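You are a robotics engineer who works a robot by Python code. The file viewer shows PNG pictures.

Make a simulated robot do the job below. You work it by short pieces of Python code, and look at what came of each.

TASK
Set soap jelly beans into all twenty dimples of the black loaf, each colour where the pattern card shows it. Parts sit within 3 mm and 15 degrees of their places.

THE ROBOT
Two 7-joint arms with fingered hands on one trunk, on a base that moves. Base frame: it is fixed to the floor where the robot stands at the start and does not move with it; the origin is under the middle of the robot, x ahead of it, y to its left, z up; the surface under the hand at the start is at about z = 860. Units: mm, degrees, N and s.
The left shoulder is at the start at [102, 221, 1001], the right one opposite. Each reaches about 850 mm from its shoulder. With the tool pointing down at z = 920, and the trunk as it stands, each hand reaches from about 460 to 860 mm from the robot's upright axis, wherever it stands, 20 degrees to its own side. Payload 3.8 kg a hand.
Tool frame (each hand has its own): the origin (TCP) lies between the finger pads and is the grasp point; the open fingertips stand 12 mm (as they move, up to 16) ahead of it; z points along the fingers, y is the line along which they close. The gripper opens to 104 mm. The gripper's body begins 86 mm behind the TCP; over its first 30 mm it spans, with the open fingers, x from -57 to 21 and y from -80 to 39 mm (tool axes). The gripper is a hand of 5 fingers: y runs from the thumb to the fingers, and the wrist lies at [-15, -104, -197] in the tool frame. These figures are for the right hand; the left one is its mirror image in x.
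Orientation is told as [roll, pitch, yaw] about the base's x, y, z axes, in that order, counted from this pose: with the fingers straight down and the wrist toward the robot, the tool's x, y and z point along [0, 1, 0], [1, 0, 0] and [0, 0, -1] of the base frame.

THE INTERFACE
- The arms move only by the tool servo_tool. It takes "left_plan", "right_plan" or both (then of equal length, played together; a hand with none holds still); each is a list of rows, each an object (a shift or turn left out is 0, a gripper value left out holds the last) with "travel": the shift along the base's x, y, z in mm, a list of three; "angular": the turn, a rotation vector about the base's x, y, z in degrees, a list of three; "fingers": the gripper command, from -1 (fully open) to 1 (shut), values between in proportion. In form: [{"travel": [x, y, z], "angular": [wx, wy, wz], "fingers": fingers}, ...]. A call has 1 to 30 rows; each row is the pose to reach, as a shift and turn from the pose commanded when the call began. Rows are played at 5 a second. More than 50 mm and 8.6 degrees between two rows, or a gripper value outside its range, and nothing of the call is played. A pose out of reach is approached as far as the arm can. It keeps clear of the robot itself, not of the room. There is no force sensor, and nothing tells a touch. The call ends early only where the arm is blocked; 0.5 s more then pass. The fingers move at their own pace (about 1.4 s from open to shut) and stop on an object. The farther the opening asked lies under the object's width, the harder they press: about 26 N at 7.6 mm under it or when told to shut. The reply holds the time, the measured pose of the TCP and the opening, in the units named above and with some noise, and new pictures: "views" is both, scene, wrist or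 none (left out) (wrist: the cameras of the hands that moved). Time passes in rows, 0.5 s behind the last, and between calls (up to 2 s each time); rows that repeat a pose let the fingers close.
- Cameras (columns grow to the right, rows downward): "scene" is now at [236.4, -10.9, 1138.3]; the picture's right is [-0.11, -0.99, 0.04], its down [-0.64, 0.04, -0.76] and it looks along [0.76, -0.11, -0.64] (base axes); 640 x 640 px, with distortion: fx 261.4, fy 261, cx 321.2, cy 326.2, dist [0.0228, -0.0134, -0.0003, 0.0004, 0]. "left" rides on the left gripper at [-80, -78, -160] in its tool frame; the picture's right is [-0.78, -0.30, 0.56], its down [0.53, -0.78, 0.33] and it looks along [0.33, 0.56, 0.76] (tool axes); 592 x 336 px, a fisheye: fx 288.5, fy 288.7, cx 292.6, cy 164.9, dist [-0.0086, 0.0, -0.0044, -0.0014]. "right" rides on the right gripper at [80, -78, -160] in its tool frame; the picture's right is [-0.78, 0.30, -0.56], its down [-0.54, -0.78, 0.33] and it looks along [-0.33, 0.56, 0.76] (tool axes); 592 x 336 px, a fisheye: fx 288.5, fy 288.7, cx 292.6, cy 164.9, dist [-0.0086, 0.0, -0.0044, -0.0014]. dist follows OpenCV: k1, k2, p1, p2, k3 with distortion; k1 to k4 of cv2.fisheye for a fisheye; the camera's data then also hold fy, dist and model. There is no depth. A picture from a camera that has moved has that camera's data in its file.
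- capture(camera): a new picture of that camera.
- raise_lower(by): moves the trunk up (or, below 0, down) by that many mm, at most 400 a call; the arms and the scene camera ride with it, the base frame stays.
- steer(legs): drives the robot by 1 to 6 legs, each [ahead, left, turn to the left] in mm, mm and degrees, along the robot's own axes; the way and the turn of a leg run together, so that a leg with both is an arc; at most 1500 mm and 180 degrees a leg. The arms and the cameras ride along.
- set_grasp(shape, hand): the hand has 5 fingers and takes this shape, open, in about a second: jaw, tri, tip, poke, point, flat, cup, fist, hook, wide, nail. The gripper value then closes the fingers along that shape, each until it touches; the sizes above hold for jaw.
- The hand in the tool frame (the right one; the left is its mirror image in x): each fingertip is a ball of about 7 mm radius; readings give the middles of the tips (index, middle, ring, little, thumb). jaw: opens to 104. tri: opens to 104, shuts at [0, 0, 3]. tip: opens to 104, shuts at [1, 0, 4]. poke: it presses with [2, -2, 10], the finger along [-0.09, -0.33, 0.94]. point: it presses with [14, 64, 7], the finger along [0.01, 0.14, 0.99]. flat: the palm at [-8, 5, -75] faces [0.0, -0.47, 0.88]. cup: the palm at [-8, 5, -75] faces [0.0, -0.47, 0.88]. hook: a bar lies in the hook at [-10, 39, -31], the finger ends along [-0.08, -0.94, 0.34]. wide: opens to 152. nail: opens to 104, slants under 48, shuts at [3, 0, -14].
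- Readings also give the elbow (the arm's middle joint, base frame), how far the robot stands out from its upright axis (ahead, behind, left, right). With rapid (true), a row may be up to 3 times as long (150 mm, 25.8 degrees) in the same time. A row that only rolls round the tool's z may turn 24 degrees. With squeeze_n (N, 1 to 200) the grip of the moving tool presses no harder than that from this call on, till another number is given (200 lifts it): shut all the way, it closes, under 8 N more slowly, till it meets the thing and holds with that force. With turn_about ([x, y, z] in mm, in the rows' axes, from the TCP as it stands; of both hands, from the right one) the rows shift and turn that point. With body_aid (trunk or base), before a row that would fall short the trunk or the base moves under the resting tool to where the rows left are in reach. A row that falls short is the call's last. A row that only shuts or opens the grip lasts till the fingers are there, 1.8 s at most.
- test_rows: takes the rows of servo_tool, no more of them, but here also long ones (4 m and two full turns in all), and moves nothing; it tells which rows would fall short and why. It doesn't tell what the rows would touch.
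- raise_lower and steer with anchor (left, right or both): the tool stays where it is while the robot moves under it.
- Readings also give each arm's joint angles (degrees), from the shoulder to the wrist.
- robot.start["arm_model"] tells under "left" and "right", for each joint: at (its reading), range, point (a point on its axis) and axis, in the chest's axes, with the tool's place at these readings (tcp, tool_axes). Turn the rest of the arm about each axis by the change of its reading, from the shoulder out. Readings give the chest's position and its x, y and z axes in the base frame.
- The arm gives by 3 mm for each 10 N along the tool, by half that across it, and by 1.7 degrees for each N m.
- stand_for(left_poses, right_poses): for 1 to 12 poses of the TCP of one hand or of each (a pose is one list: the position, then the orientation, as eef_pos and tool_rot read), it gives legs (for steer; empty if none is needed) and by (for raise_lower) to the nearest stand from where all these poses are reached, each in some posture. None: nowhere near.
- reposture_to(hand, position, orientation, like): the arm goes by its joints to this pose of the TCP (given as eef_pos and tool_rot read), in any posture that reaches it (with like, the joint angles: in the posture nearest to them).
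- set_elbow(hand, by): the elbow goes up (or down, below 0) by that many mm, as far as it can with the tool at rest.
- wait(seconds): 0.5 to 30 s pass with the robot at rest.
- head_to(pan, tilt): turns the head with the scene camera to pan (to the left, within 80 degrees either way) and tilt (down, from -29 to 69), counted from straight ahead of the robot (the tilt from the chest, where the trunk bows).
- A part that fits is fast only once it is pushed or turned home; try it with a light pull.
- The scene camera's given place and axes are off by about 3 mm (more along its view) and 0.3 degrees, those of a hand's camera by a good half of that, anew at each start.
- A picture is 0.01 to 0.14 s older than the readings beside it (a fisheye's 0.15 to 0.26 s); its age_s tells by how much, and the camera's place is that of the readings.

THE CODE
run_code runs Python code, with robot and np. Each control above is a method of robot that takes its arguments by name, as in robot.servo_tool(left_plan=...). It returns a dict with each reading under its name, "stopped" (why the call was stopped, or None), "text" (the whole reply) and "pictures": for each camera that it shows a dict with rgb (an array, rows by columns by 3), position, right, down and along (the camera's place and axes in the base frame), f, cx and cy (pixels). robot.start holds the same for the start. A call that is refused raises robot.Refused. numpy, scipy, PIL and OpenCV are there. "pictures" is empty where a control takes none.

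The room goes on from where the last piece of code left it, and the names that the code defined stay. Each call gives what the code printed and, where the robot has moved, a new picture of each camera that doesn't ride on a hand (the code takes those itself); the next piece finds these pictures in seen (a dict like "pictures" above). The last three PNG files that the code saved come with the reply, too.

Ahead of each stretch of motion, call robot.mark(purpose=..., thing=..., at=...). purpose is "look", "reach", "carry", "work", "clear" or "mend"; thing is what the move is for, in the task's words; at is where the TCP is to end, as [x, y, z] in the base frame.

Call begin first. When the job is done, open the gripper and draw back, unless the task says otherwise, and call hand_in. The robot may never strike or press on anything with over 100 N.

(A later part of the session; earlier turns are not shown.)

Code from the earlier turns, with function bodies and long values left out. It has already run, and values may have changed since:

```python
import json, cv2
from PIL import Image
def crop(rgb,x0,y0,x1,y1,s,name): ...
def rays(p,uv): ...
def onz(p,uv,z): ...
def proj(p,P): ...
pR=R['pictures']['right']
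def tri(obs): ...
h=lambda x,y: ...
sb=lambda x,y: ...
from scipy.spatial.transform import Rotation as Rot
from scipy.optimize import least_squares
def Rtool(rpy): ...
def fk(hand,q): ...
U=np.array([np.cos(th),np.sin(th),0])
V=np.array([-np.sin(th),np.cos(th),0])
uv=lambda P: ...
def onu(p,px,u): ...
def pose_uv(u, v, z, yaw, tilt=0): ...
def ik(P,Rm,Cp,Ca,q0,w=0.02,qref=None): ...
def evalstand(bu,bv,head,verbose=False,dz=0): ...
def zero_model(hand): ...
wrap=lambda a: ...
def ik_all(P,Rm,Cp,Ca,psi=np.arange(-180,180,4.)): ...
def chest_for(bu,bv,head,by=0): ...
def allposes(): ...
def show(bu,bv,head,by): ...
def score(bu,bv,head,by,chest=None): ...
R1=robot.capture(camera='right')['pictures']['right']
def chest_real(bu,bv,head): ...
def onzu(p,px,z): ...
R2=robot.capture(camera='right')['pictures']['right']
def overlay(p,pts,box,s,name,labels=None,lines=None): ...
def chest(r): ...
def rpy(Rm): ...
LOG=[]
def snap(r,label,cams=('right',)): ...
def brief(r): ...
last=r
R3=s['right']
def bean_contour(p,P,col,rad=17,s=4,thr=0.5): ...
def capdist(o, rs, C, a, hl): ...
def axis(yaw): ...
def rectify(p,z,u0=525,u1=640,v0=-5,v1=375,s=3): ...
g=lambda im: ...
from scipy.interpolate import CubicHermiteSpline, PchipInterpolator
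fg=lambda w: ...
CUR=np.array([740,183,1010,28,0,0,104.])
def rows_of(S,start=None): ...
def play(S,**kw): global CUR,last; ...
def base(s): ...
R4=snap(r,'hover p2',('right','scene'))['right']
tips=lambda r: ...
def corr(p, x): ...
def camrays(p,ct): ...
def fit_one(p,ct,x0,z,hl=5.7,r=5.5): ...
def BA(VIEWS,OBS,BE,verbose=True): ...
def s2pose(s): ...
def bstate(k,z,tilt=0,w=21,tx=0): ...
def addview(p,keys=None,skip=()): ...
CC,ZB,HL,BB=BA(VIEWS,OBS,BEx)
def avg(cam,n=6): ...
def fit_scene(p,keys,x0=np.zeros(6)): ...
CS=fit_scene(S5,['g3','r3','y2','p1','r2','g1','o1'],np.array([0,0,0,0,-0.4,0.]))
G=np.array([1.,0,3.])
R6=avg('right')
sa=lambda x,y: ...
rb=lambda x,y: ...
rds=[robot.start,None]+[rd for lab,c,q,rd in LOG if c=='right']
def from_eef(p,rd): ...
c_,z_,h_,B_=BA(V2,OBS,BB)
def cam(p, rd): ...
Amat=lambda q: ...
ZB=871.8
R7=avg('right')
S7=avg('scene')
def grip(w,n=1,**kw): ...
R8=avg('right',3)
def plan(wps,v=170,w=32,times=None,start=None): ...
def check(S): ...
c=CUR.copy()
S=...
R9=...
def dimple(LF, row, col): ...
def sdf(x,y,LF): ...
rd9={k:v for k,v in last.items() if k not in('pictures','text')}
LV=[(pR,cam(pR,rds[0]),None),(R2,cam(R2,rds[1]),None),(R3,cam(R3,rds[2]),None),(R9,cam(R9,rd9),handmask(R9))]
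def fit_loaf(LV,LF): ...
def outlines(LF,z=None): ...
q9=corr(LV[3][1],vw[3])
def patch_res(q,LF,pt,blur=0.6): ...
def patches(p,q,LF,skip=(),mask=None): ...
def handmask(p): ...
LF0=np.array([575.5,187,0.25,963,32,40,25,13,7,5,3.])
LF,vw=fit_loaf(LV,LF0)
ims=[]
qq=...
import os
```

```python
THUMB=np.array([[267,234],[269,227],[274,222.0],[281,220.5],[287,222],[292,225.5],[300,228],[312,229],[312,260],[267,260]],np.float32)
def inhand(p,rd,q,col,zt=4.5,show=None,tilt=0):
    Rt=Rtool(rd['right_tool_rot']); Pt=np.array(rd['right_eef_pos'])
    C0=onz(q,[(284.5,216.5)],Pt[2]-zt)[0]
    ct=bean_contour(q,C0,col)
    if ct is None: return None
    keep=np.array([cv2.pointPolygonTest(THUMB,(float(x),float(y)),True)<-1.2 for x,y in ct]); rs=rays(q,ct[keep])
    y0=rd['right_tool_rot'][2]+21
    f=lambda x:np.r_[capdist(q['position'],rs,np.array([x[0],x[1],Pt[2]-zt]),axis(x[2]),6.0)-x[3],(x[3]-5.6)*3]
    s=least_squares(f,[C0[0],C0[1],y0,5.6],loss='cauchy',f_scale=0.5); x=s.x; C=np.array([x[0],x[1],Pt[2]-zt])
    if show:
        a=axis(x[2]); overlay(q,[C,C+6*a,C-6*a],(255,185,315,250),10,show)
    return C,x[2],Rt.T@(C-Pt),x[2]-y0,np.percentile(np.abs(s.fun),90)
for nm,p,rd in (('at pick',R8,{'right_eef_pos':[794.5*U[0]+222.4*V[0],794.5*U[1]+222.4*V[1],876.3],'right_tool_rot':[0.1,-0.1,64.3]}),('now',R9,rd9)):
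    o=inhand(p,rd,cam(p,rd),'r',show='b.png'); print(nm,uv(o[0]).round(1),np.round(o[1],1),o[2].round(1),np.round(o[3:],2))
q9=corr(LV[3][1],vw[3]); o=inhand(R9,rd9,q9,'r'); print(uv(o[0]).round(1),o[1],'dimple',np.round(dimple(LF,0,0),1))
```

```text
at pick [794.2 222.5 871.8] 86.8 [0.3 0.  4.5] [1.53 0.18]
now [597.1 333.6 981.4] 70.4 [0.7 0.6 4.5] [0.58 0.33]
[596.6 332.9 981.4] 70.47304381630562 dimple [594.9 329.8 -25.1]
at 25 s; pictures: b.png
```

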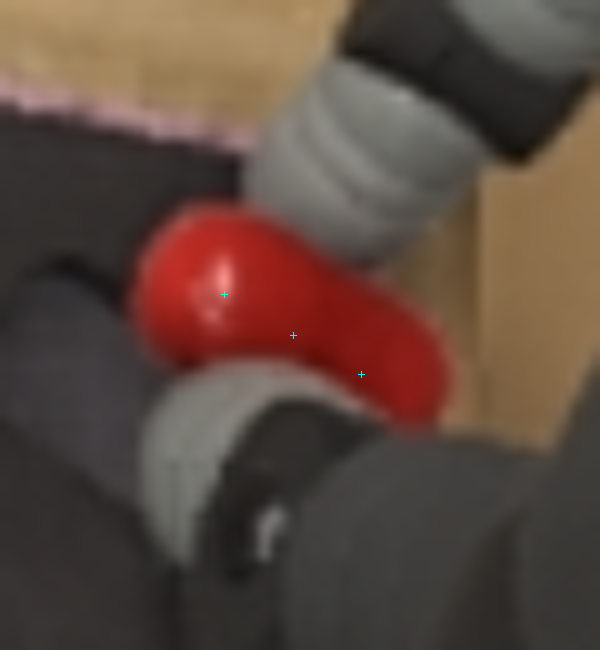

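```python
def place_state(Cb,yb,row,col,zb):
    # state that takes the held bean (middle Cb, pinch yaw yb) to its dimple
    u,v,a=dimple(LF,row,col); dy=(a+90)-yb
    s=CUR.copy(); off=uv(Cb)-s[:3]; off=Rot.from_euler('z',dy,degrees=True).apply(off)
    s[:3]=np.array([u,v,zb])-off; s[3]+=dy; return s
t=place_state(o[0],o[1],0,0,LF[3]+5.7); print(CUR.round(1),t.round(1))
m=t.copy(); m[2]+=4
r=play(plan([m,t],times=[0.5,0.35]))
R10=avg('right',3)
robot.mark(purpose='clear',thing='red jelly bean in back row dimple 1',at=base(t))
r=grip(16,1)
R11=avg('right',3); S11=avg('scene',3)
a=cv2.resize(R10['rgb'][170:290,230:330],None,fx=6,fy=6,interpolation=cv2.INTER_CUBIC); b=cv2.resize(R11['rgb'][170:290,230:330],None,fx=6,fy=6,interpolation=cv2.INTER_CUBIC)
Image.fromarray(np.clip(np.hstack([a,b])*1.5,0,255).astype(np.uint8)).save('a.png'); crop(S11['rgb'],205,240,275,310,12,'b.png')
```

```text
[596. 333. 982.  70.   0.   0.   0.] [594.3 330.  971.2  64.4   0.    0.    0. ]
t 26.0 stop None tcp uv [596.  331.4 976.5] rot [0.3, 0.0, 43.7] w 7.5 q [58.7, 48.7, -36.6, 112.9, 64.5, -81.7, 12.6] elbow [ 480.  -55. 1029.] chest z 1146.3
  tips [[1.4, 12.3, 3.6], [-9.9, -1.8, -57.7], [-24.6, -5.1, -64.7], [-37.2, -5.9, -69.1], [0.9, -12.1, 3.1]]
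  off uv [0.8 1.8 2.3] deg [0.2 0.2 0.3]
t 27.3 stop None tcp uv [595.6 331.4 976.1] rot [0.3, 0.0, 43.7] w 19.6 q [58.7, 48.7, -36.6, 112.9, 64.5, -81.8, 12.6] elbow [ 480.  -53. 1025.] chest z 1146.2
  tips [[-0.6, 15.8, 4.0], [-7.7, -2.6, -56.7], [-24.6, -5.1, -64.7], [-37.2, -5.9, -69.1], [0.2, -16.7, 2.8]]
  off uv [0.4 1.8 1.9] deg [0.2 0.2 0.3]
at 27 s; pictures: scene, a.png, b.png
```

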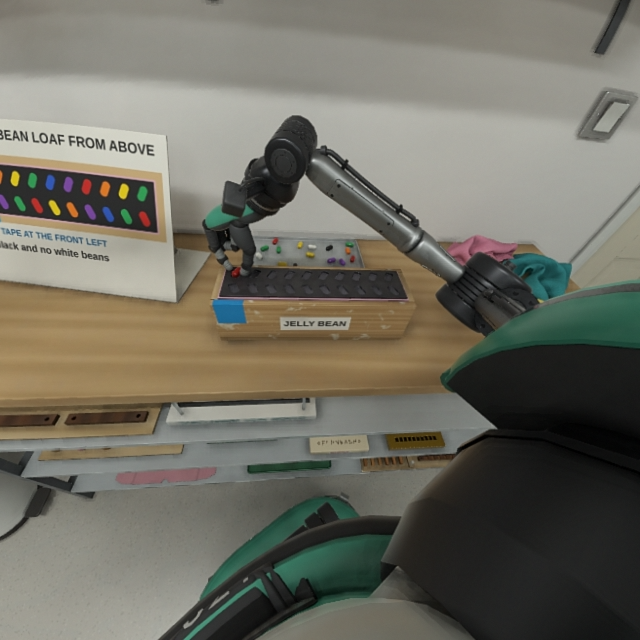

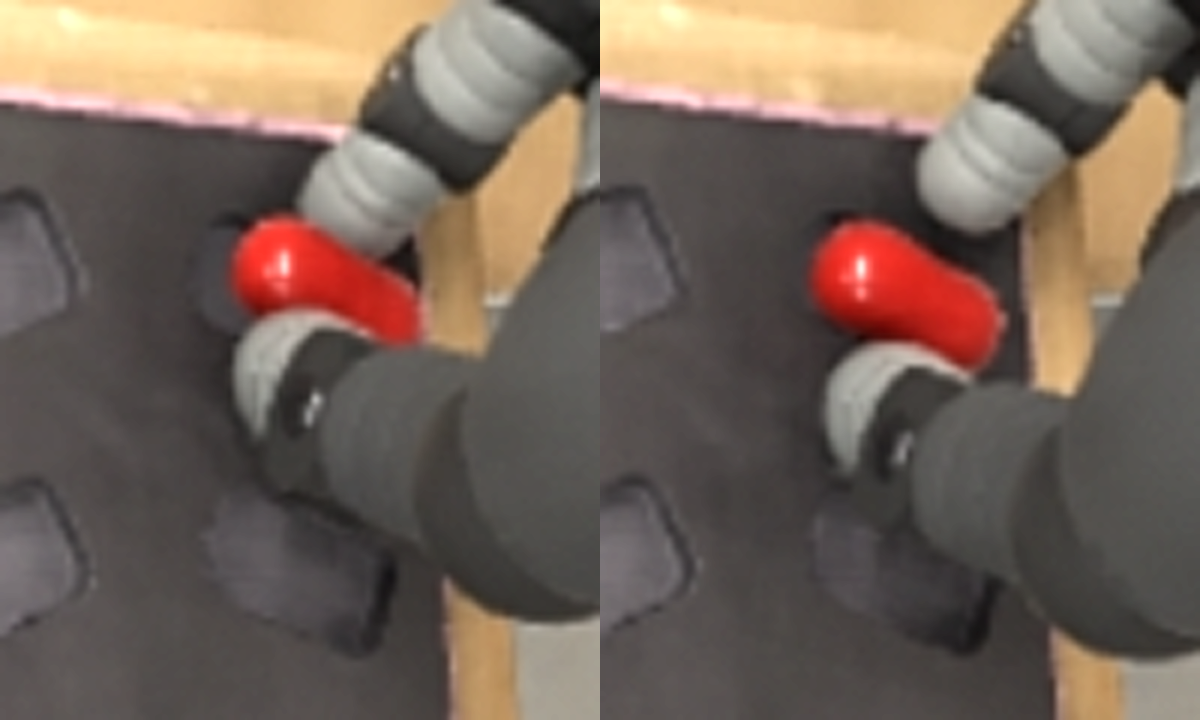

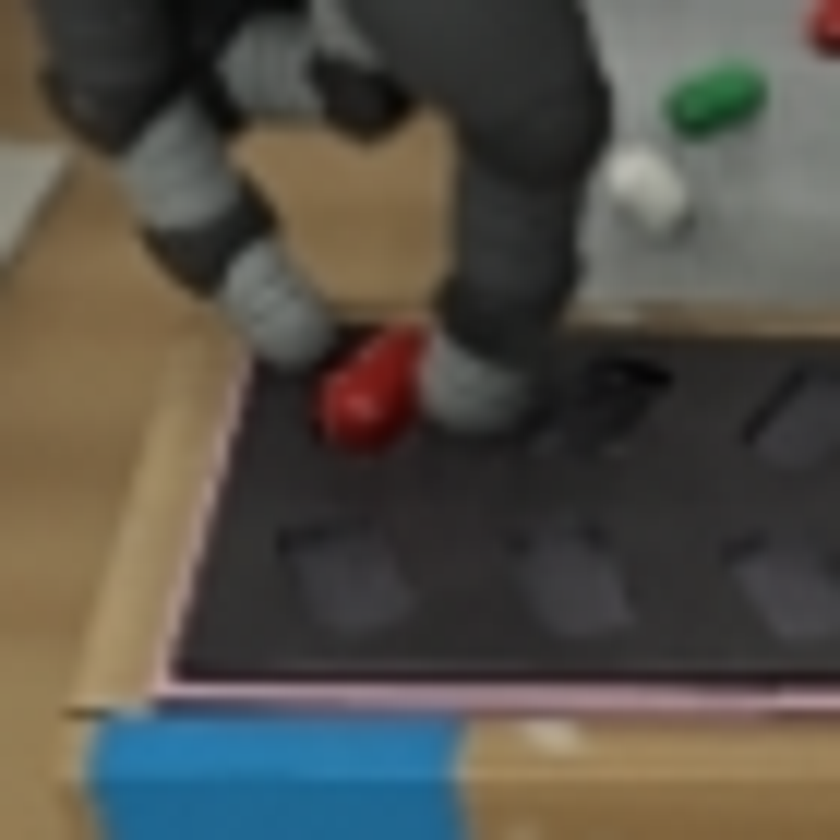

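```python
FILLED={(0,0):'r'}
def register(p,q,extra_skip=(),mask=True,verbose=True):
    PT=patches(p,q,LF,skip=set(FILLED)|set(extra_skip),mask=handmask(p) if mask else None)
    if not PT: print('no dimples seen'); return q
    f=lambda c:np.concatenate([c[:3]/0.9*0.5,c[3:]/0.1*0.5]+[patch_res(corr(q,c),LF,pt) for pt in PT])
    s=least_squares(f,np.zeros(6),x_scale=[.5,.5,.5,.1,.1,.1],max_nfev=20)
    if verbose: print('registered on',len(PT),'dimples',s.x.round(2))
    return corr(q,s.x)
ZS=LF[3]-LF[10]+5.7
def seats(p,q,keys=None):
    for (row,col),c in FILLED.items():
        if keys is not None and (row,col) not in keys: continue
        u,v,a=dimple(LF,row,col); C=u*U+v*V+[0,0,ZS]; ct=bean_contour(q,C,c)
        if ct is None: continue
        x,e=fit_one(q,ct,[*C,a+90],ZS,6.0,5.6); d=uv([x[0],x[1],0])[:2]-[u,v]; ca,sn=np.cos(np.radians(a)),np.sin(np.radians(a))
        print((row,col),c,'along %.1f across %.1f turn %.1f r %.1f fit %.2f'%(d[0]*ca+d[1]*sn,-d[0]*sn+d[1]*ca,x[2]-a-90,x[3],e))
rd=lambda r:{k:v for k,v in r.items() if k not in('pictures','text')}
q=register(R11,cam(R11,last)); seats(R11,q)
o=inhand(R10,last,register(R10,cam(R10,last)),'r'); print('before release',uv(o[0]).round(1),o[1],np.round(dimple(LF,0,0),1))
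BB={k:(BB[k]+B_[k])/2 for k in BB}
BB['p2']=np.r_[776*U+129*V+[0,0,ZB],25]
ct=bean_contour(corr(S7,CS),BB['p2'][:3],'p'); x,e=fit_one(corr(S7,CS),ct,BB['p2'],ZB,6,5.6); print(uv([x[0],x[1],ZB]),x[2:],e); BB['p2']=np.r_[x[:2],ZB,x[2]]
BB.pop('r3')
for k in BB: print(k,uv(BB[k][:3]).round(1)[:2],BB[k][3].round(1),end=' | ')
print(); print('loaf box',uv(onz(cam(R3,rds[2]),[h(72,202),h(116,345),h(200,520),h(320,650)],962)).round(1))
print('tray rim',uv(onz(cam(R3,rds[2]),[h(152,300),h(240,480),h(350,630),h(460,152),h(560,305),h(300,215),h(600,640)],877)).round(1))
```

```text
registered on 3 dimples [-0.34  0.72 -0.99 -0.02 -0.01 -0.03]
(0, 0) r along -0.5 across 0.1 turn 0.8 r 6.0 fit 1.22
registered on 3 dimples [ 0.08  0.2  -2.25 -0.03  0.01 -0.04]
before release [595.2 329.9 971.6] 64.45603292629679 [594.9 329.8 -25.1]
[778.21093567 128.5976244  871.8       ] [25.22008986  4.88296357] 0.5625489380050601
b1 [706.2 236. ] 131.1 | b2 [671.5 127.9] 51.4 | b3 [681.1 314.5] 56.5 | g1 [856.8  69.3] -14.1 | g2 [818.7 268.7] 90.1 | g3 [822.8 306.3] 41.4 | g4 [731.2 308.6] 33.9 | o1 [825.3  78.6] 96.6 | o2 [739.4 116.4] -6.3 | o3 [707.5 128.1] 55.9 | p1 [771.4 101. ] 111.6 | p2 [778.2 128.6] 25.2 | p3 [696.1  88.5] 94.2 | r1 [859.9 279.9] 71.5 | r2 [787.2  70.7] 72.8 | r4 [673.7 192. ] 126.8 | y1 [845.7 211.1] 75.6 | y2 [800.1 184.1] -20.2 | y3 [753.6 256.7] -5.6 | 
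loaf box [[628.7 359.5 962. ]
 [626.2 296.5 962. ]
 [623.7 229.  962. ]
 [631.4 169.9 962. ]]
tray rim [[651.6 340.8 877. ]
 [648.7 238.9 877. ]
 [650.  149.  877. ]
 [873.2 351.9 877. ]
 [873.9 226.4 877. ]
 [749.5 349.4 877. ]
 [757.4  45.8 877. ]]
at 27 s; pictures: none, as the robot has not moved
```

```python
rd7={'right_eef_pos':(794.6*U+222.3*V+[0,0,876.3]).tolist(),'right_tool_rot':[0.1,-0.1,64.3]}
ms=[(q_,rd_) for lab,c,q_,rd_ in LOG if c=='right']+[(pR,rds[0]),(R2,rds[1]),(R7,rd7)]
MTp=np.mean([Rtool(d['right_tool_rot']).T@(cam(p,d)['position']-np.array(d['right_eef_pos'])) for p,d in ms],0)
MTa=Rot.from_matrix([Rtool(d['right_tool_rot']).T@Amat(cam(p,d)) for p,d in ms]).mean().as_matrix(); print(MTp.round(2))
def tool_of(q):
    Rt=Amat(q)@MTa.T; return q['position']-Rt@MTp,Rt
def pinch_of(q):
    Pt,Rt=tool_of(q); return uv(Pt+Rt@G)
HANDPOLY=np.array([[266,238],[269,231],[274,226.5],[281,226],[290,229],[305,231],[312,215],[313,200],[298,206],[290,210],[283,205],[282,196],[290,183],[305,160],[320,145],[355,110],[400,108],[592,200],[592,336],[400,336],[345,283],[305,280],[270,260]],np.float32)
def tray_obs(p,q,skip=()):
    ob={}
    for k in BB:
        if k in skip: continue
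        c=proj(q,BB[k][:3])[0]
        if (BB[k][:3]-q['position'])@q['along']<0: continue
        if cv2.pointPolygonTest(HANDPOLY,(float(c[0]),float(c[1])),True)>0: continue
        ct=bean_contour(q,BB[k][:3],k[0])
        if ct is None: continue
        keep=np.array([cv2.pointPolygonTest(HANDPOLY,(float(x),float(y)),True)<-1.0 and 1<x<590 and 1<y<334 for x,y in ct])
        if keep.sum()<22: continue
        x,e=fit_one(q,ct[keep],BB[k],ZB,6.0,5.6); ob[k]=(ct[keep],x,e)
    return ob
def tray_register(p,q,target=None,verbose=True):
    ob=tray_obs(p,q); good=[(k,camrays(p,ct)) for k,(ct,x,e) in ob.items() if e<0.75 and len(ct)>=44 and np.linalg.norm(x[:2]-BB[k][:2])<3.5 and k!=target]
    def f(c):
        q2=corr(q,c); A=Amat(q2); res=[c[:3]/0.8,c[3:]/0.1]
        for k,cr in good:
            e=capdist(q2['position'],cr@A.T,BB[k][:3],axis(BB[k][3]),6.0); res.append((e-e.mean())/0.4/np.sqrt(len(e)/2))
        return np.concatenate(res)
    c=least_squares(f,np.zeros(6),x_scale=[1,1,1,.1,.1,.1]).x; q=corr(q,c)
    ob=tray_obs(p,q)
    if verbose: print('tray reg on',len(good),c.round(2),{k:(uv(np.r_[x[:2]-BB[k][:2],0])[:2].round(1).tolist(),round(float(x[2]-BB[k][3]),1),round(float(e),1)) for k,(ct,x,e) in ob.items()})
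    return q,ob
for k in BB: BB[k][2]=ZB
q,ob=tray_register(R7,cam(R7,rd7)); print('pinch at first pick',pinch_of(q).round(2))
q,ob=tray_register(R6,cam(R6,rds[5])); print('pinch at first hover',pinch_of(q).round(2))
print('pinch at first placing',pinch_of(register(R10,cam(R10,last))).round(2),CUR.round(2))
```

```text
[  81.24  -78.31 -160.72]
tray reg on 7 [ 0.74  0.72 -0.54  0.01  0.02 -0.06] {'b1': ([-0.0, -0.1], 0.4, 0.2), 'b2': ([-0.2, 0.3], 0.1, 0.2), 'b3': ([0.2, 0.1], -0.1, 0.5), 'g4': ([0.0, -0.4], -0.2, 0.2), 'o3': ([-0.2, 0.1], -0.3, 0.2), 'r4': ([-0.0, 0.1], 0.3, 0.2), 'y2': ([-0.2, -0.3], -1.0, 0.3), 'y3': ([-0.1, -0.1], -0.6, 0.2)}
pinch at first pick [794.11 221.67 873.69]
tray reg on 8 [ 0.42 -0.17 -0.3   0.05  0.   -0.05] {'b1': ([0.0, -0.1], -0.7, 0.2), 'b2': ([-0.2, 0.2], -0.6, 0.3), 'b3': ([0.2, 0.1], 0.3, 0.5), 'g4': ([0.1, -0.2], -0.1, 0.3), 'o2': ([0.4, 0.1], 1.7, 0.2), 'o3': ([-0.1, 0.1], -0.2, 0.2), 'r4': ([-0.0, 0.0], 0.4, 0.2), 'y2': ([-0.1, -0.1], -0.3, 0.2), 'y3': ([0.0, -0.2], -0.4, 0.2)}
pinch at first hover [794.74 221.29 895.93]
registered on 3 dimples [ 0.08  0.2  -2.25 -0.03  0.01 -0.04]
pinch at first placing [593.42 329.92 974.95] [594.34 330.   971.17  64.41   0.     0.    16.  ]
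at 27 s; pictures: none, as the robot has not moved
```

```python
SPH=[(1,16,3,7),(3,25,-10,8),(4,30,-22,8.5),(5,35,-33,9),(6,33,-52,9.5),(6,30,-72,12),(2,-16,2,8.5),(4,-22,-9,8.5),(5,-27,-19,10),(2,-34,-34,10),(-1,-41,-48,13),(-3,-42,-63,17),(-5,-42,-80,18),(-8,-45,-97,20)]
for x in (-11,-28,-45): SPH+=[(x,28,-42,9),(x,28,-76,12),(x,3,-42,8)]
for x in (7,-18,-42): SPH+=[(x,18,-85,15),(x,-8,-98,16),(x,-35,-112,17)]
SPH+=[(-15,-62,-140,35),(-15,-85,-170,40),(-15,-104,-197,48),(88,-88,-172,32)]
SPH=np.array(SPH,float)
def draw_hand(q,Pt,Rt,box,s):
    x0,y0,x1,y1=box; im=cv2.resize(np.ascontiguousarray(q['rgb'][y0:y1,x0:x1]),None,fx=s,fy=s,interpolation=cv2.INTER_CUBIC)
    C=Pt+SPH[:,:3]@Rt.T; px=(proj(q,C)-[x0,y0]+.5)*s-.5
    for c,u,r_ in zip(C,px,SPH[:,3]): cv2.circle(im,(int(u[0]),int(u[1])),int(r_*q['f']/((c-q['position'])@q['along'])*s),(0,255,255),1)
    return im
a=draw_hand(corr(S7,CS),np.array(rd7['right_eef_pos']),Rtool(rd7['right_tool_rot']),(255,140,375,280),5)
b=draw_hand(corr(S11,CS),np.array(last['right_eef_pos']),Rtool(last['right_tool_rot']),(190,110,320,290),700/180)
Image.fromarray(np.hstack([a,b[:700]])).save('a.png')
qs=[tray_register(p,cam(p,d),verbose=False)[0] for p,d in ((R3,rds[2]),(R4,rds[3]),(R6,rds[5]))]
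Image.fromarray(np.hstack([rectify(q,876,630,920,200,370,2.4) for q in qs])).save('b.png')
```

```text
at 27 s; pictures: a.png, b.png
```

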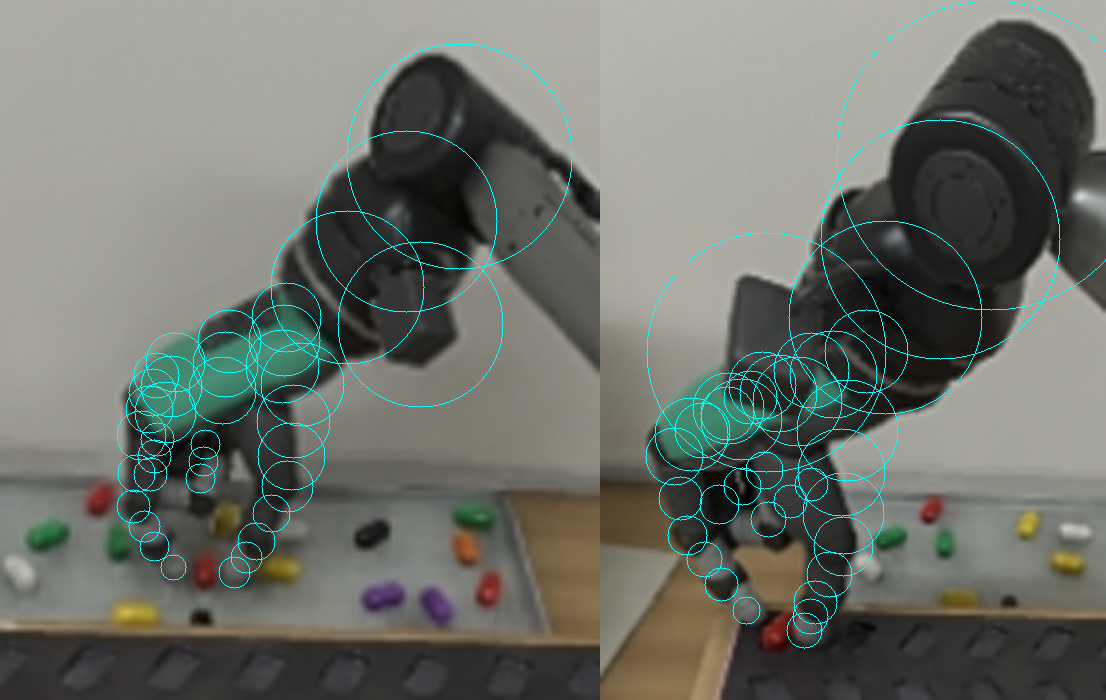

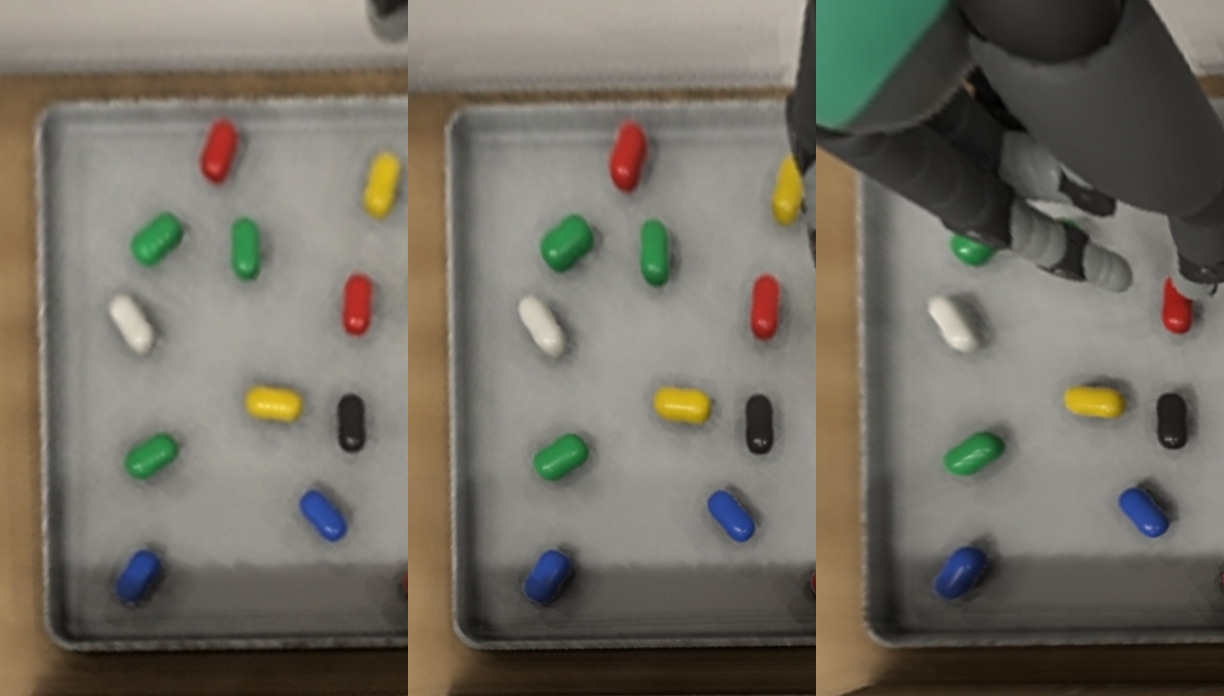

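```python
WALL=900.
def clearance(s):
    Pt,Rt=s2pose(s); C=uv(Pt+SPH[:,:3]@Rt.T); r=SPH[:,3]
    d=np.maximum(np.maximum(np.array([522,3,800])-C,C-np.array([629,369,965])),0)
    return (np.linalg.norm(d,axis=1)-r).min(),(WALL-C[:,0]-r).min()
def pathclear(S,start=None):
    X=np.vstack([CUR if start is None else start,S]); c=np.array([clearance(a+(b-a)*t) for a,b in zip(X[:-1],X[1:]) for t in (0.5,1)]); return c
def margins(s):
    Pt,Rt=s2pose(s); r=ik_all(Pt,Rt,*chest(last),np.arange(90,150,10.))
    return None if r is None else (round(r[1][0][0][0,3]),r[1][0][1].round().astype(int).tolist())
OPEN=16.5; ZH=897; ZP=873.2; ZOVER=984; ZREL=972.4
def hover_plan(k,tilt=0,tx=0,yaw=None,back=0):
    c=CUR.copy(); h_=np.array(bstate(k,ZH,tilt,OPEN,tx)); 
    if yaw is not None: h_[3]=yaw
    def mix(f,u,z,fv=None):
        s=c+(h_-c)*f; s[0]=u; s[2]=z; s[6]=OPEN
        if fv is not None: s[1]=c[1]+(h_[1]-c[1])*fv
        return s
    up=c.copy(); up[2]=c[2]+13; up[6]=OPEN
    um=max(min(h_[0]-3,0.5*(h_[0]+660)),min(h_[0]-3,700))
    w1=mix(0.3,c[0]+0.3*(um-c[0]),998); w2=mix(0.8,um,985 if h_[0]<760 else 975); w3=mix(1,h_[0],ZH+22)
    return plan([up,w1,w2,w3,h_],times=[0.35,0,0,0,0.45],v=200,w=36)
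def go_hover(k,name,**kw):
    S=hover_plan(k,**kw); c=pathclear(S); print('clear loaf %.0f wall %.0f'%(c[4:,0].min(),c[:,1].min()),'reach',margins(S[-1]))
    if c[4:,0].min()<8 or c[:,1].min()<3 or not check(S): print(S[:,:6].round()); print(c.round().T); return None
    robot.mark(purpose='reach',thing=name,at=base(np.r_[S[-1][:2],ZP,S[-1][3:]]))
    r=play(S); return look_bean(k)
def look_bean(k):
    global PH,QH
    PH=avg('right',3); LOG.append(('hover '+k,'right',PH,rd(last)))
    QH,ob=tray_register(PH,cam(PH,last),target=k); pin=pinch_of(QH)
    overlay(QH,[BB[j][:3] for j in BB],(0,0,592,336),2,'right.png',list(BB))
    if k not in ob: print('bean not seen'); return None
    ct,x,e=ob[k]; X=uv([x[0],x[1],ZB]); print('bean',X.round(1),'yaw %.1f fit %.2f n %d'%(x[2],e,len(ct)),'pinch',pin.round(1),'cmd',CUR[:3].round(1))
    return dict(k=k,X=X,yaw=x[2],e=e,pin=pin,n=len(ct))
CUR[6]=OPEN
S=hover_plan('o3'); print(S[:,:6].round()); 
m=go_hover('o3','orange jelly bean')
```

```text
[[594. 330. 977.  64.   0.   0.]
 [595. 328. 986.  64.   0.   0.]
 [614. 292. 996.  63.   0.   0.]
 [636. 254. 998.  61.   0.   0.]
 [664. 220. 995.  60.   0.   0.]
 [690. 189. 990.  58.   0.   0.]
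 [702. 162. 981.  57.   0.   0.]
 [706. 136. 942.  56.   0.   0.]
 [708. 128. 915.  56.   0.   0.]
 [708. 128. 902.  56.   0.   0.]
 [708. 128. 897.  56.   0.   0.]]
clear loaf 18 wall 127 reach (101, [43, 43, 43, 43, 37, 30])
11 rows: every row is in reach
t 30.0 stop None tcp uv [707.3 127.4 900.3] rot [0.2, 0.1, 34.9] w 16.0 q [29.1, 77.9, -19.7, 101.0, 86.7, -57.2, -12.3] elbow [ 412. -181. 1083.] chest z 1145.8
  tips [[1.3, 15.2, 4.2], [-7.9, -4.4, -46.5], [-24.6, -7.1, -55.3], [-36.0, -8.0, -62.2], [-0.2, -16.4, 3.8]]
  off uv [-1.1 -0.1  0.3] deg [0.1 0.2 0. ]
tray reg on 10 [ 0.78  0.54 -0.66  0.03  0.08 -0.05] {'b1': ([0.0, -0.0], -0.3, 0.3), 'b2': ([-0.1, 0.1], 0.2, 0.3), 'b3': ([0.4, 0.1], 0.2, 0.8), 'g2': ([-0.4, -0.1], 0.5, 0.3), 'g3': ([-0.2, -0.4], 1.4, 0.3), 'g4': ([0.0, -0.5], 0.5, 0.2), 'o3': ([-0.5, 0.6], 2.5, 0.3), 'p3': ([0.0, 0.0], -0.3, 0.2), 'r1': ([0.1, 0.2], 2.0, 0.3), 'r4': ([-0.1, 0.2], 0.6, 0.1), 'y3': ([-0.1, -0.0], -0.2, 0.2)}
bean [707.  128.7 871.8] yaw 58.3 fit 0.26 n 39 pinch [707.6 128.  898.1] cmd [707.5 128.1 897. ]
at 30 s; pictures: scene, right.png
```

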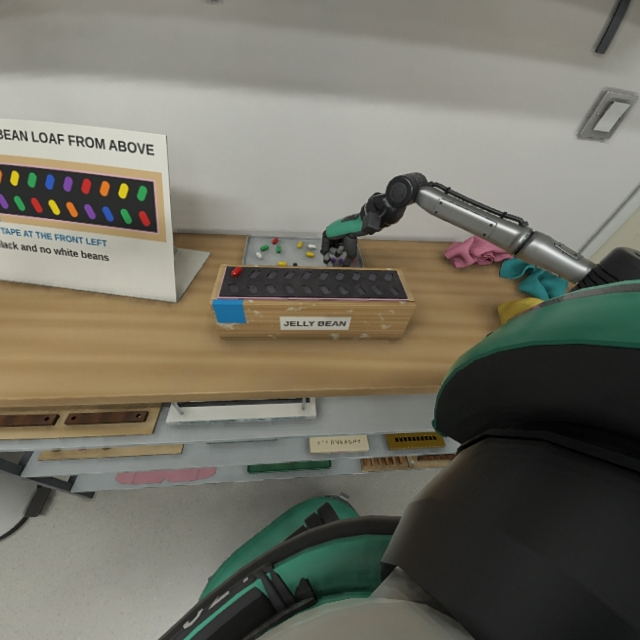

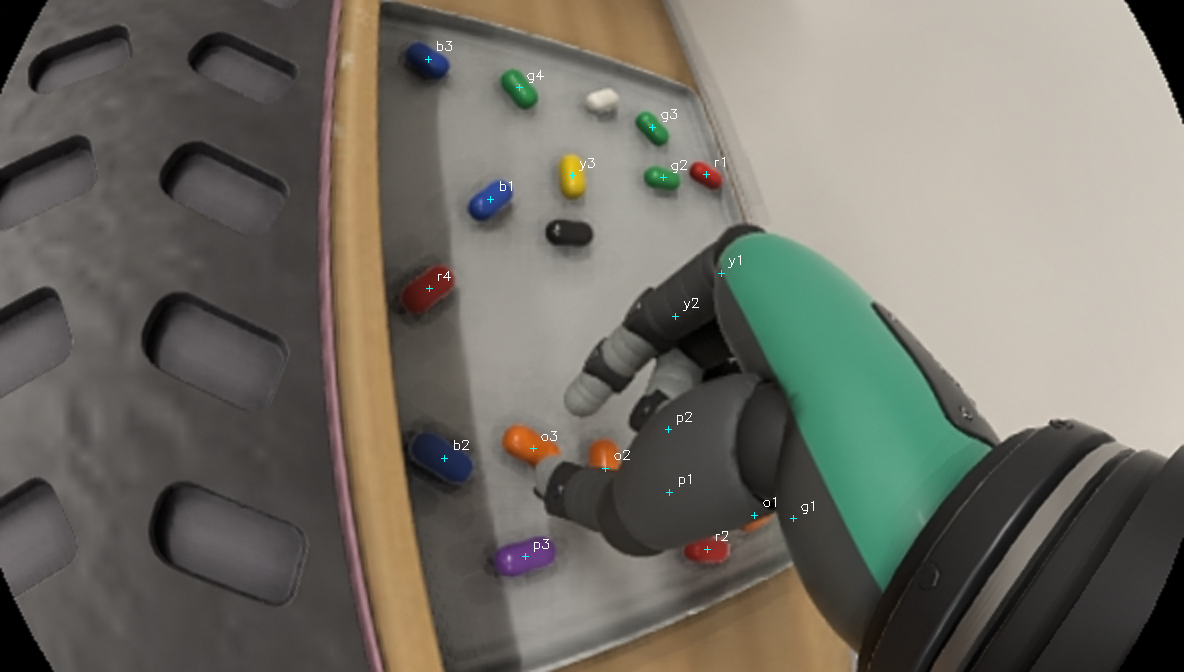

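```python
def pick(m,dxy=(0,0),zp=None,usemap=True):
    k=m['k']; X=m['X'].copy(); yaw=CUR[3]
    Xm=uv(BB[k][:3])
    if usemap and np.linalg.norm((X-Xm)[:2])<2: X=(X+Xm)/2
    err=0.7*(m['pin']-CUR[:3]); t=CUR.copy(); t[:2]=X[:2]+dxy-err[:2]; t[2]=(zp or ZP)-err[2]
    a=t.copy(); a[2]+=11
    S=plan([a,t],times=[0.35,0.45]); c=t.copy(); c[6]=0
    r=play(np.vstack([S,t,c]),squeeze_n=5)
    global PG
    PG=avg('right',2); q=cam(PG,last); o=held(PG,q,k[0]); crop(PG['rgb'],235,165,335,275,7,'grip.png')
    return o
def held(p,q,col,ztool=None):
    # the held bean in the camera's own tool frame: middle (base), pinch yaw, middle (tool)
    Pt,Rt=tool_of(q); Z=(Pt+Rt@G)[2]-1.5; C0=onz(q,[(284.5,216.5)],Z)[0]; ct=bean_contour(q,C0,col)
    if ct is None: print('no bean in the pinch'); return None
    keep=np.array([cv2.pointPolygonTest(THUMB,(float(x),float(y)),True)<-1.2 for x,y in ct]); rs=rays(q,ct[keep]); y0=CUR[3]
    f=lambda x:np.r_[capdist(q['position'],rs,np.array([x[0],x[1],Z]),axis(x[2]),6.0)-x[3],(x[3]-5.6)*3]
    s=least_squares(f,[C0[0],C0[1],y0,5.6],loss='cauchy',f_scale=0.5); x=s.x; C=np.array([x[0],x[1],Z]); e=np.percentile(np.abs(s.fun),90)
    print('held: tool',(Rt.T@(C-Pt)).round(1),'dyaw %.1f fit %.2f r %.1f'%(x[2]-y0,e,x[3]))
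    return dict(C=C,yaw=x[2],tool=Rt.T@(C-Pt),e=e)
LV.append((PH,QH,handmask(PH)))
LF1,vw=fit_loaf(LV,LF)
qq=corr(QH,vw[-1]); qq['rgb']=g(PH['rgb']); overlay(qq,None,(0,0,200,336),3,'a.png',lines=outlines(LF1)[1:9]+outlines(LF1)[11:19])
o=pick(m)
```

```text
[14, 17, 4, 5, 5]
[5.7518e+02 1.8626e+02 2.4000e-01 9.6519e+02 3.1920e+01 4.0080e+01
 2.4940e+01 1.3570e+01 7.9100e+00 6.7200e+00 4.3100e+00] 579.3970313450252
[[-0.08  0.21 -0.02  0.08 -0.13  0.04]
 [-0.5  -0.39  0.49 -0.15 -0.04 -0.04]
 [ 0.15 -0.61  0.1  -0.04 -0.19  0.09]
 [-0.53  0.36 -0.52 -0.01 -0.09 -0.09]
 [ 0.49  0.2  -0.29 -0.04 -0.51  0.33]]
t 32.2 stop None tcp uv [707.5 128.  875.6] rot [0.2, 0.1, 34.9] w 9.1 q [27.1, 76.9, -20.6, 100.3, 85.4, -54.5, -13.0] elbow [ 413. -181. 1077.] chest z 1145.8
  tips [[0.8, 10.7, 3.8], [-8.0, -4.1, -51.0], [-25.2, -7.5, -59.1], [-35.9, -7.9, -65.4], [0.7, -11.5, 3.2]]
  off uv [-0.5  0.1  0.1] deg [0.1 0.2 0. ]
held: tool [0.7 0.8 4.5] dyaw 2.7 fit 0.20 r 6.0
at 32 s; pictures: scene, a.png, grip.png
```

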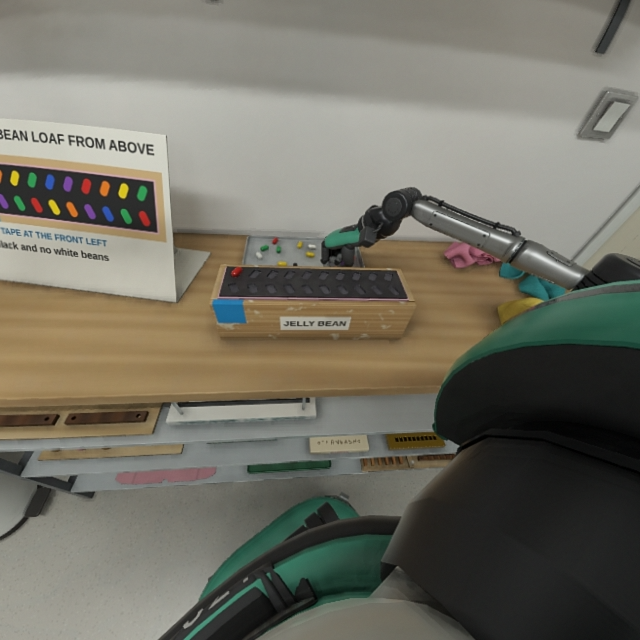

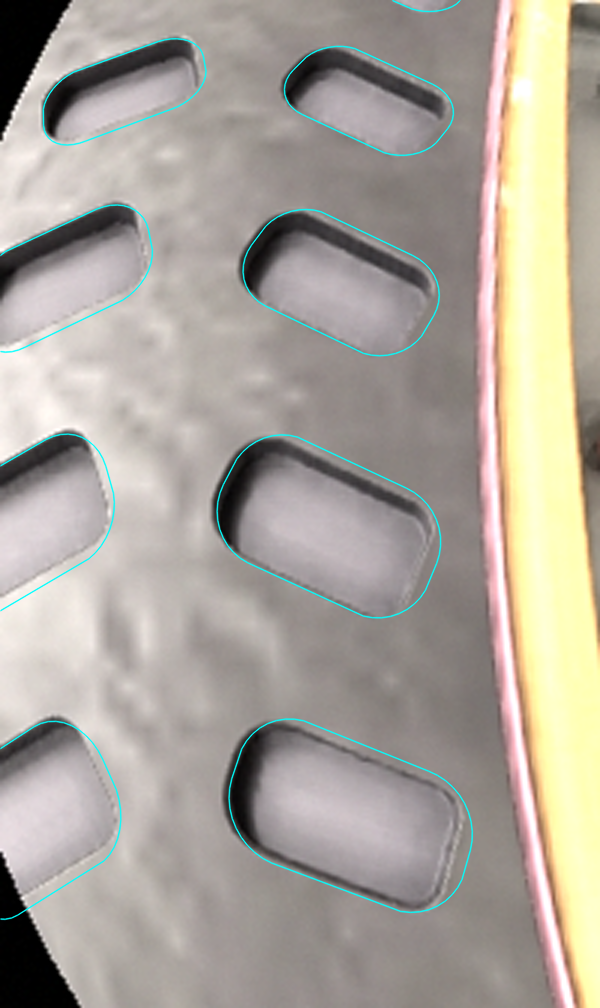

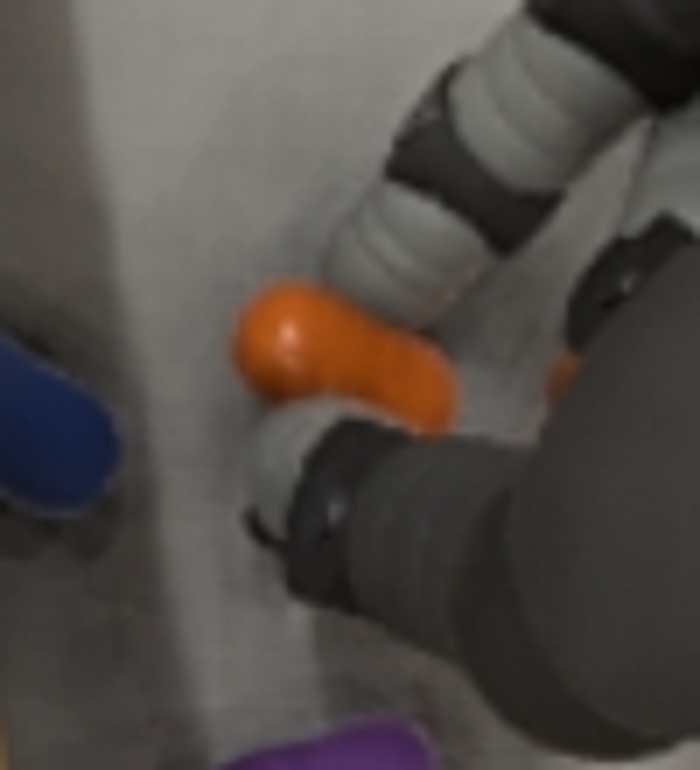

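```python
LF=LF1; ZS=LF[3]-4+5.7
NAME=dict(r='red',o='orange',y='yellow',g='green',b='blue',p='purple')
PATTERN=['roygbproyg','bpgryopbgr']
dname=lambda row,col:'%s row dimple %d'%(('back','front')[row],col+1)
def carry_plan(row,col,dyaw=0):
    c=CUR.copy(); u,v,a=dimple(LF,row,col); h_=c.copy(); h_[:4]=[u,v,ZOVER,a+90-dyaw]
    def mix(f,u,z):
        s=c+(h_-c)*f; s[0]=u; s[2]=z; return s
    up=c.copy(); up[2]=c[2]+22
    um=max(min(c[0]-3,0.5*(c[0]+670)),min(c[0],700))
    w1=mix(0.25,um,982 if c[0]<760 else 972); w2=mix(0.8,u+0.28*(um-u),999)
    return plan([up,w1,w2,h_],times=[0.55,0,0,0.6],v=200,w=36)
def carry(k,row,col,dyaw=0):
    assert PATTERN[row][col]==k[0] and (row,col) not in FILLED
    S=carry_plan(row,col,dyaw); c=pathclear(S); print('clear loaf %.0f wall %.0f'%(c[:,0].min(),c[:,1].min()),'reach',margins(S[-1]))
    if c[:,0].min()<min(8,c[0,0]-0.5) or not check(S): print(S[:,:6].round()); print(c.round().T); return None
    robot.mark(purpose='carry',thing='%s jelly bean to %s'%(NAME[k[0]],dname(row,col)),at=base(np.r_[S[-1][:2],ZREL,S[-1][3:]]))
    r=play(S); BB.pop(k,None); return look_dimple(k[0],row,col)
def register(p,q,verbose=True,skip=()):
    PT=patches(p,q,LF,skip=set(FILLED)|set(skip),mask=handmask(p))
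    if not PT: print('no dimples seen'); return q
    Pc,Rc=s2pose(CUR); q=dict(q); q['position']=(q['position']+Pc+Rc@MTp)/2
    f=lambda c:np.concatenate([c[:3]/0.7,c[3:]/0.1]+[patch_res(corr(q,c),LF,pt) for pt in PT])
    s=least_squares(f,np.zeros(6),x_scale=[.5,.5,.5,.1,.1,.1],max_nfev=20)
    if verbose: print('registered on',len(PT),'dimples',s.x.round(2))
    return corr(q,s.x)
def look_dimple(colr,row,col):
    global PD,QD
    PD=avg('right',3); LOG.append(('over %d %d'%(row,col),'right',PD,rd(last))); QD=register(PD,cam(PD,last),skip=[(row,col)])
    o=held(PD,QD,colr); qq=dict(QD); qq['rgb']=np.clip(PD['rgb']*1.4,0,255).astype(np.uint8); overlay(qq,None,(130,60,400,336),3,'right.png',lines=outlines(LF))
    if o is None: return None
    u,v,a=dimple(LF,row,col); print('bean',uv(o['C']).round(1),'yaw %.1f'%o['yaw'],'dimple',np.round([u,v,a+90],1),'pinch',pinch_of(QD).round(1),'cmd',CUR[:3].round(1))
    o.update(row=row,col=col,colr=colr,pin=pinch_of(QD)); return o
def place(o):
    row,col=o['row'],o['col']; u,v,a=dimple(LF,row,col); dy=(a+90)-o['yaw']
    t=CUR.copy(); off=Rot.from_euler('z',dy,degrees=True).apply(uv(o['C'])-t[:3]); t[:2]=np.array([u,v])-off[:2]; t[3]+=dy
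    t[2]=ZREL-0.5*(o['pin'][2]-CUR[2]); print('step',(t-CUR)[:4].round(1))
    a_=t.copy(); a_[2]+=4; S=plan([a_,t],times=[0.4,0.35]); op=t.copy(); op[6]=OPEN
    r=play(np.vstack([S,t,op])); FILLED[(row,col)]=o['colr']
    global PP
    PP=avg('right',3); q=register(PP,cam(PP,last),verbose=False); seats(PP,q,[(row,col)])
    Image.fromarray(np.clip(cv2.resize(PP['rgb'][150:300,210:350],None,fx=5,fy=5,interpolation=cv2.INTER_CUBIC)*1.5,0,255).astype(np.uint8)).save('seat.png')
def seats(p,q,keys=None,mask=True):
    out={}
    for (row,col),c in FILLED.items():
        if keys is not None and (row,col) not in keys: continue
        u,v,a=dimple(LF,row,col); C=u*U+v*V+[0,0,ZS]
        if (C-q['position'])@q['along']<0: continue
        ct=bean_contour(q,C,c)
        if ct is None: continue
        if mask: ct=ct[np.array([cv2.pointPolygonTest(HANDPOLY,(float(x),float(y)),True)<-1.0 and 1<x<590 and 1<y<334 for x,y in ct])]
        if len(ct)<22: continue
        x,e=fit_one(q,ct,[*C,a+90],ZS,6.0,5.8); d=uv([x[0],x[1],0])[:2]-[u,v]; ca,sn=np.cos(np.radians(a)),np.sin(np.radians(a))
        out[(row,col)]=(d[0]*ca+d[1]*sn,-d[0]*sn+d[1]*ca,x[2]-a-90)
        print('seat',(row,col),c,'along %.1f across %.1f turn %.1f r %.1f fit %.2f'%(*out[(row,col)],x[3],e))
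    return out
o=carry('o3',0,1,dyaw=2)
```

```text
clear loaf 12 wall 127 reach (116, [28, 28, 28, 28, 26, 19])
12 rows: every row is in reach
t 35.0 stop None tcp uv [596.  298.6 988.6] rot [0.0, 0.0, 42.4] w 9.1 q [56.1, 53.8, -31.9, 116.5, 67.9, -82.7, 12.6] elbow [ 472.  -81. 1035.] chest z 1145.8
  tips [[0.8, 10.7, 3.8], [-8.4, -2.7, -57.0], [-25.3, -4.7, -63.6], [-37.1, -6.4, -69.3], [0.7, -11.5, 3.2]]
  off uv [0.3 1.  1.6] deg [0.  0.  0.1]
registered on 6 dimples [ 1.03  0.97 -1.57 -0.12  0.08  0.02]
held: tool [1.3 0.6 4.5] dyaw 2.9 fit 0.27 r 6.1
bean [595.1 297.2 985. ] yaw 66.2 dimple [594.8 298.1  65.3] pinch [595.1 296.6 986.5] cmd [594.8 298.1 984. ]
at 35 s; pictures: scene, right.png
```

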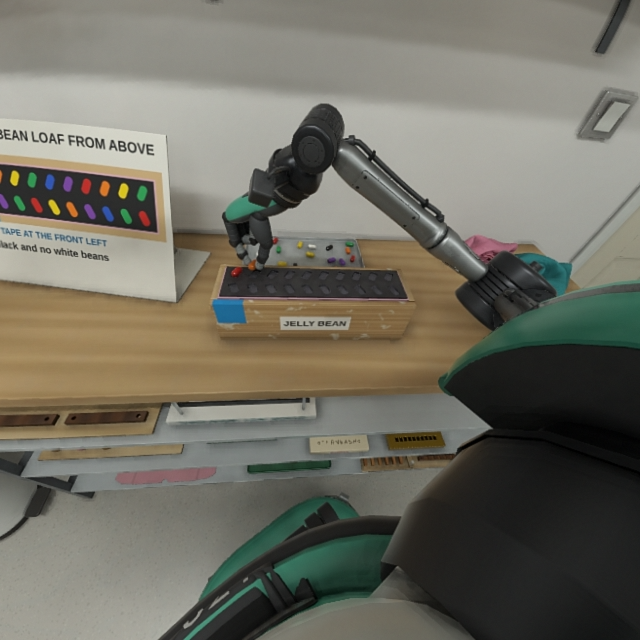

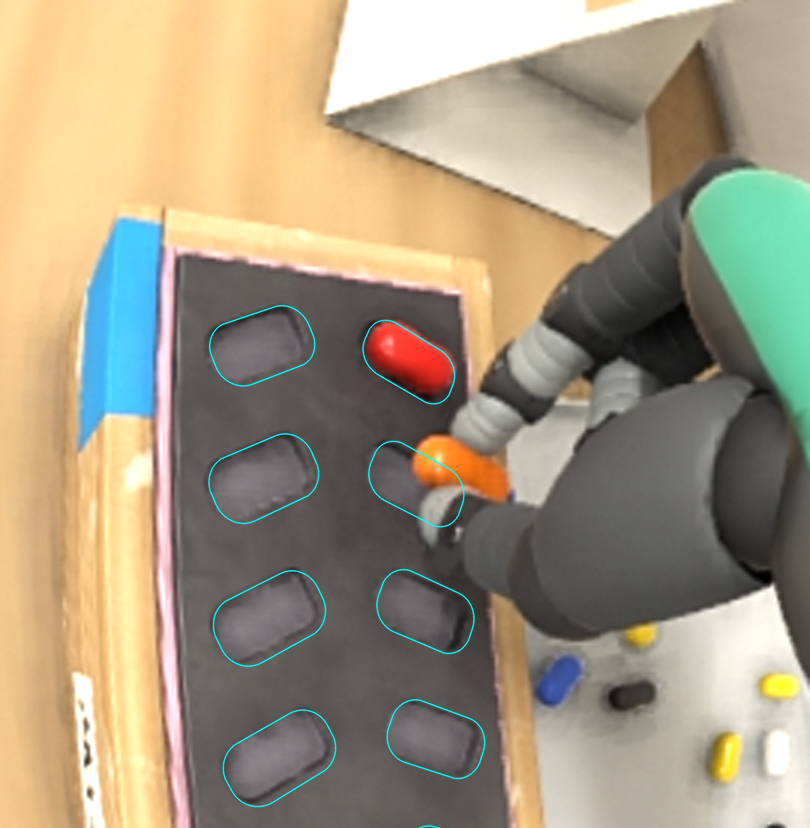

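```python
def place(o):
    row,col=o['row'],o['col']; u,v,a=dimple(LF,row,col); dy=(a+90)-o['yaw']
    t=CUR.copy(); off=Rot.from_euler('z',dy,degrees=True).apply(uv(o['C'])-t[:3]); t[:2]=np.array([u,v])-off[:2]; t[3]+=dy
    t[2]=ZREL-0.6*(o['pin'][2]-CUR[2]); print('step',(t-CUR)[:4].round(1))
    a_=t.copy(); a_[2]+=4; S=plan([a_,t],times=[0.4,0.35]); op=t.copy(); op[6]=OPEN
    r=play(np.vstack([S,t,op])); FILLED[(row,col)]=o['colr']
    global PP
    PP=avg('right',3); q=register(PP,cam(PP,last),verbose=False); res=seats(PP,q,[(row,col)])
    Image.fromarray(np.clip(cv2.resize(PP['rgb'][150:300,210:350],None,fx=5,fy=5,interpolation=cv2.INTER_CUBIC)*1.5,0,255).astype(np.uint8)).save('seat.png')
    d=res.get((row,col)); return d is not None and abs(d[0])<2.2 and abs(d[1])<2.2 and abs(d[2])<10
ok=place(o); print(ok)
# wall distance from the bracket and the switch plate
Sw=avg('scene',3); crop(Sw['rgb'],560,0,640,160,6,'a.png'); crop(R1['rgb'],482,120,592,230,8,'b.png')
```

```text
step [ -0.3   0.8 -13.1  -0.9]
t 37.3 stop None tcp uv [595.3 298.6 974.9] rot [0.1, -0.1, 41.4] w 18.3 q [54.3, 54.1, -32.3, 117.1, 66.3, -81.1, 13.6] elbow [ 470.  -85. 1030.] chest z 1145.8
  tips [[-0.3, 13.8, 3.8], [-8.4, -2.7, -57.0], [-25.3, -4.7, -63.6], [-37.1, -6.4, -69.3], [0.0, -15.6, 3.8]]
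  off uv [-0.   0.2  1. ] deg [ 0.1 -0.  -0. ]
seat (0, 1) o along -1.2 across 0.6 turn -1.3 r 6.1 fit 0.37
True
at 37 s; pictures: scene, seat.png, a.png, b.png
```

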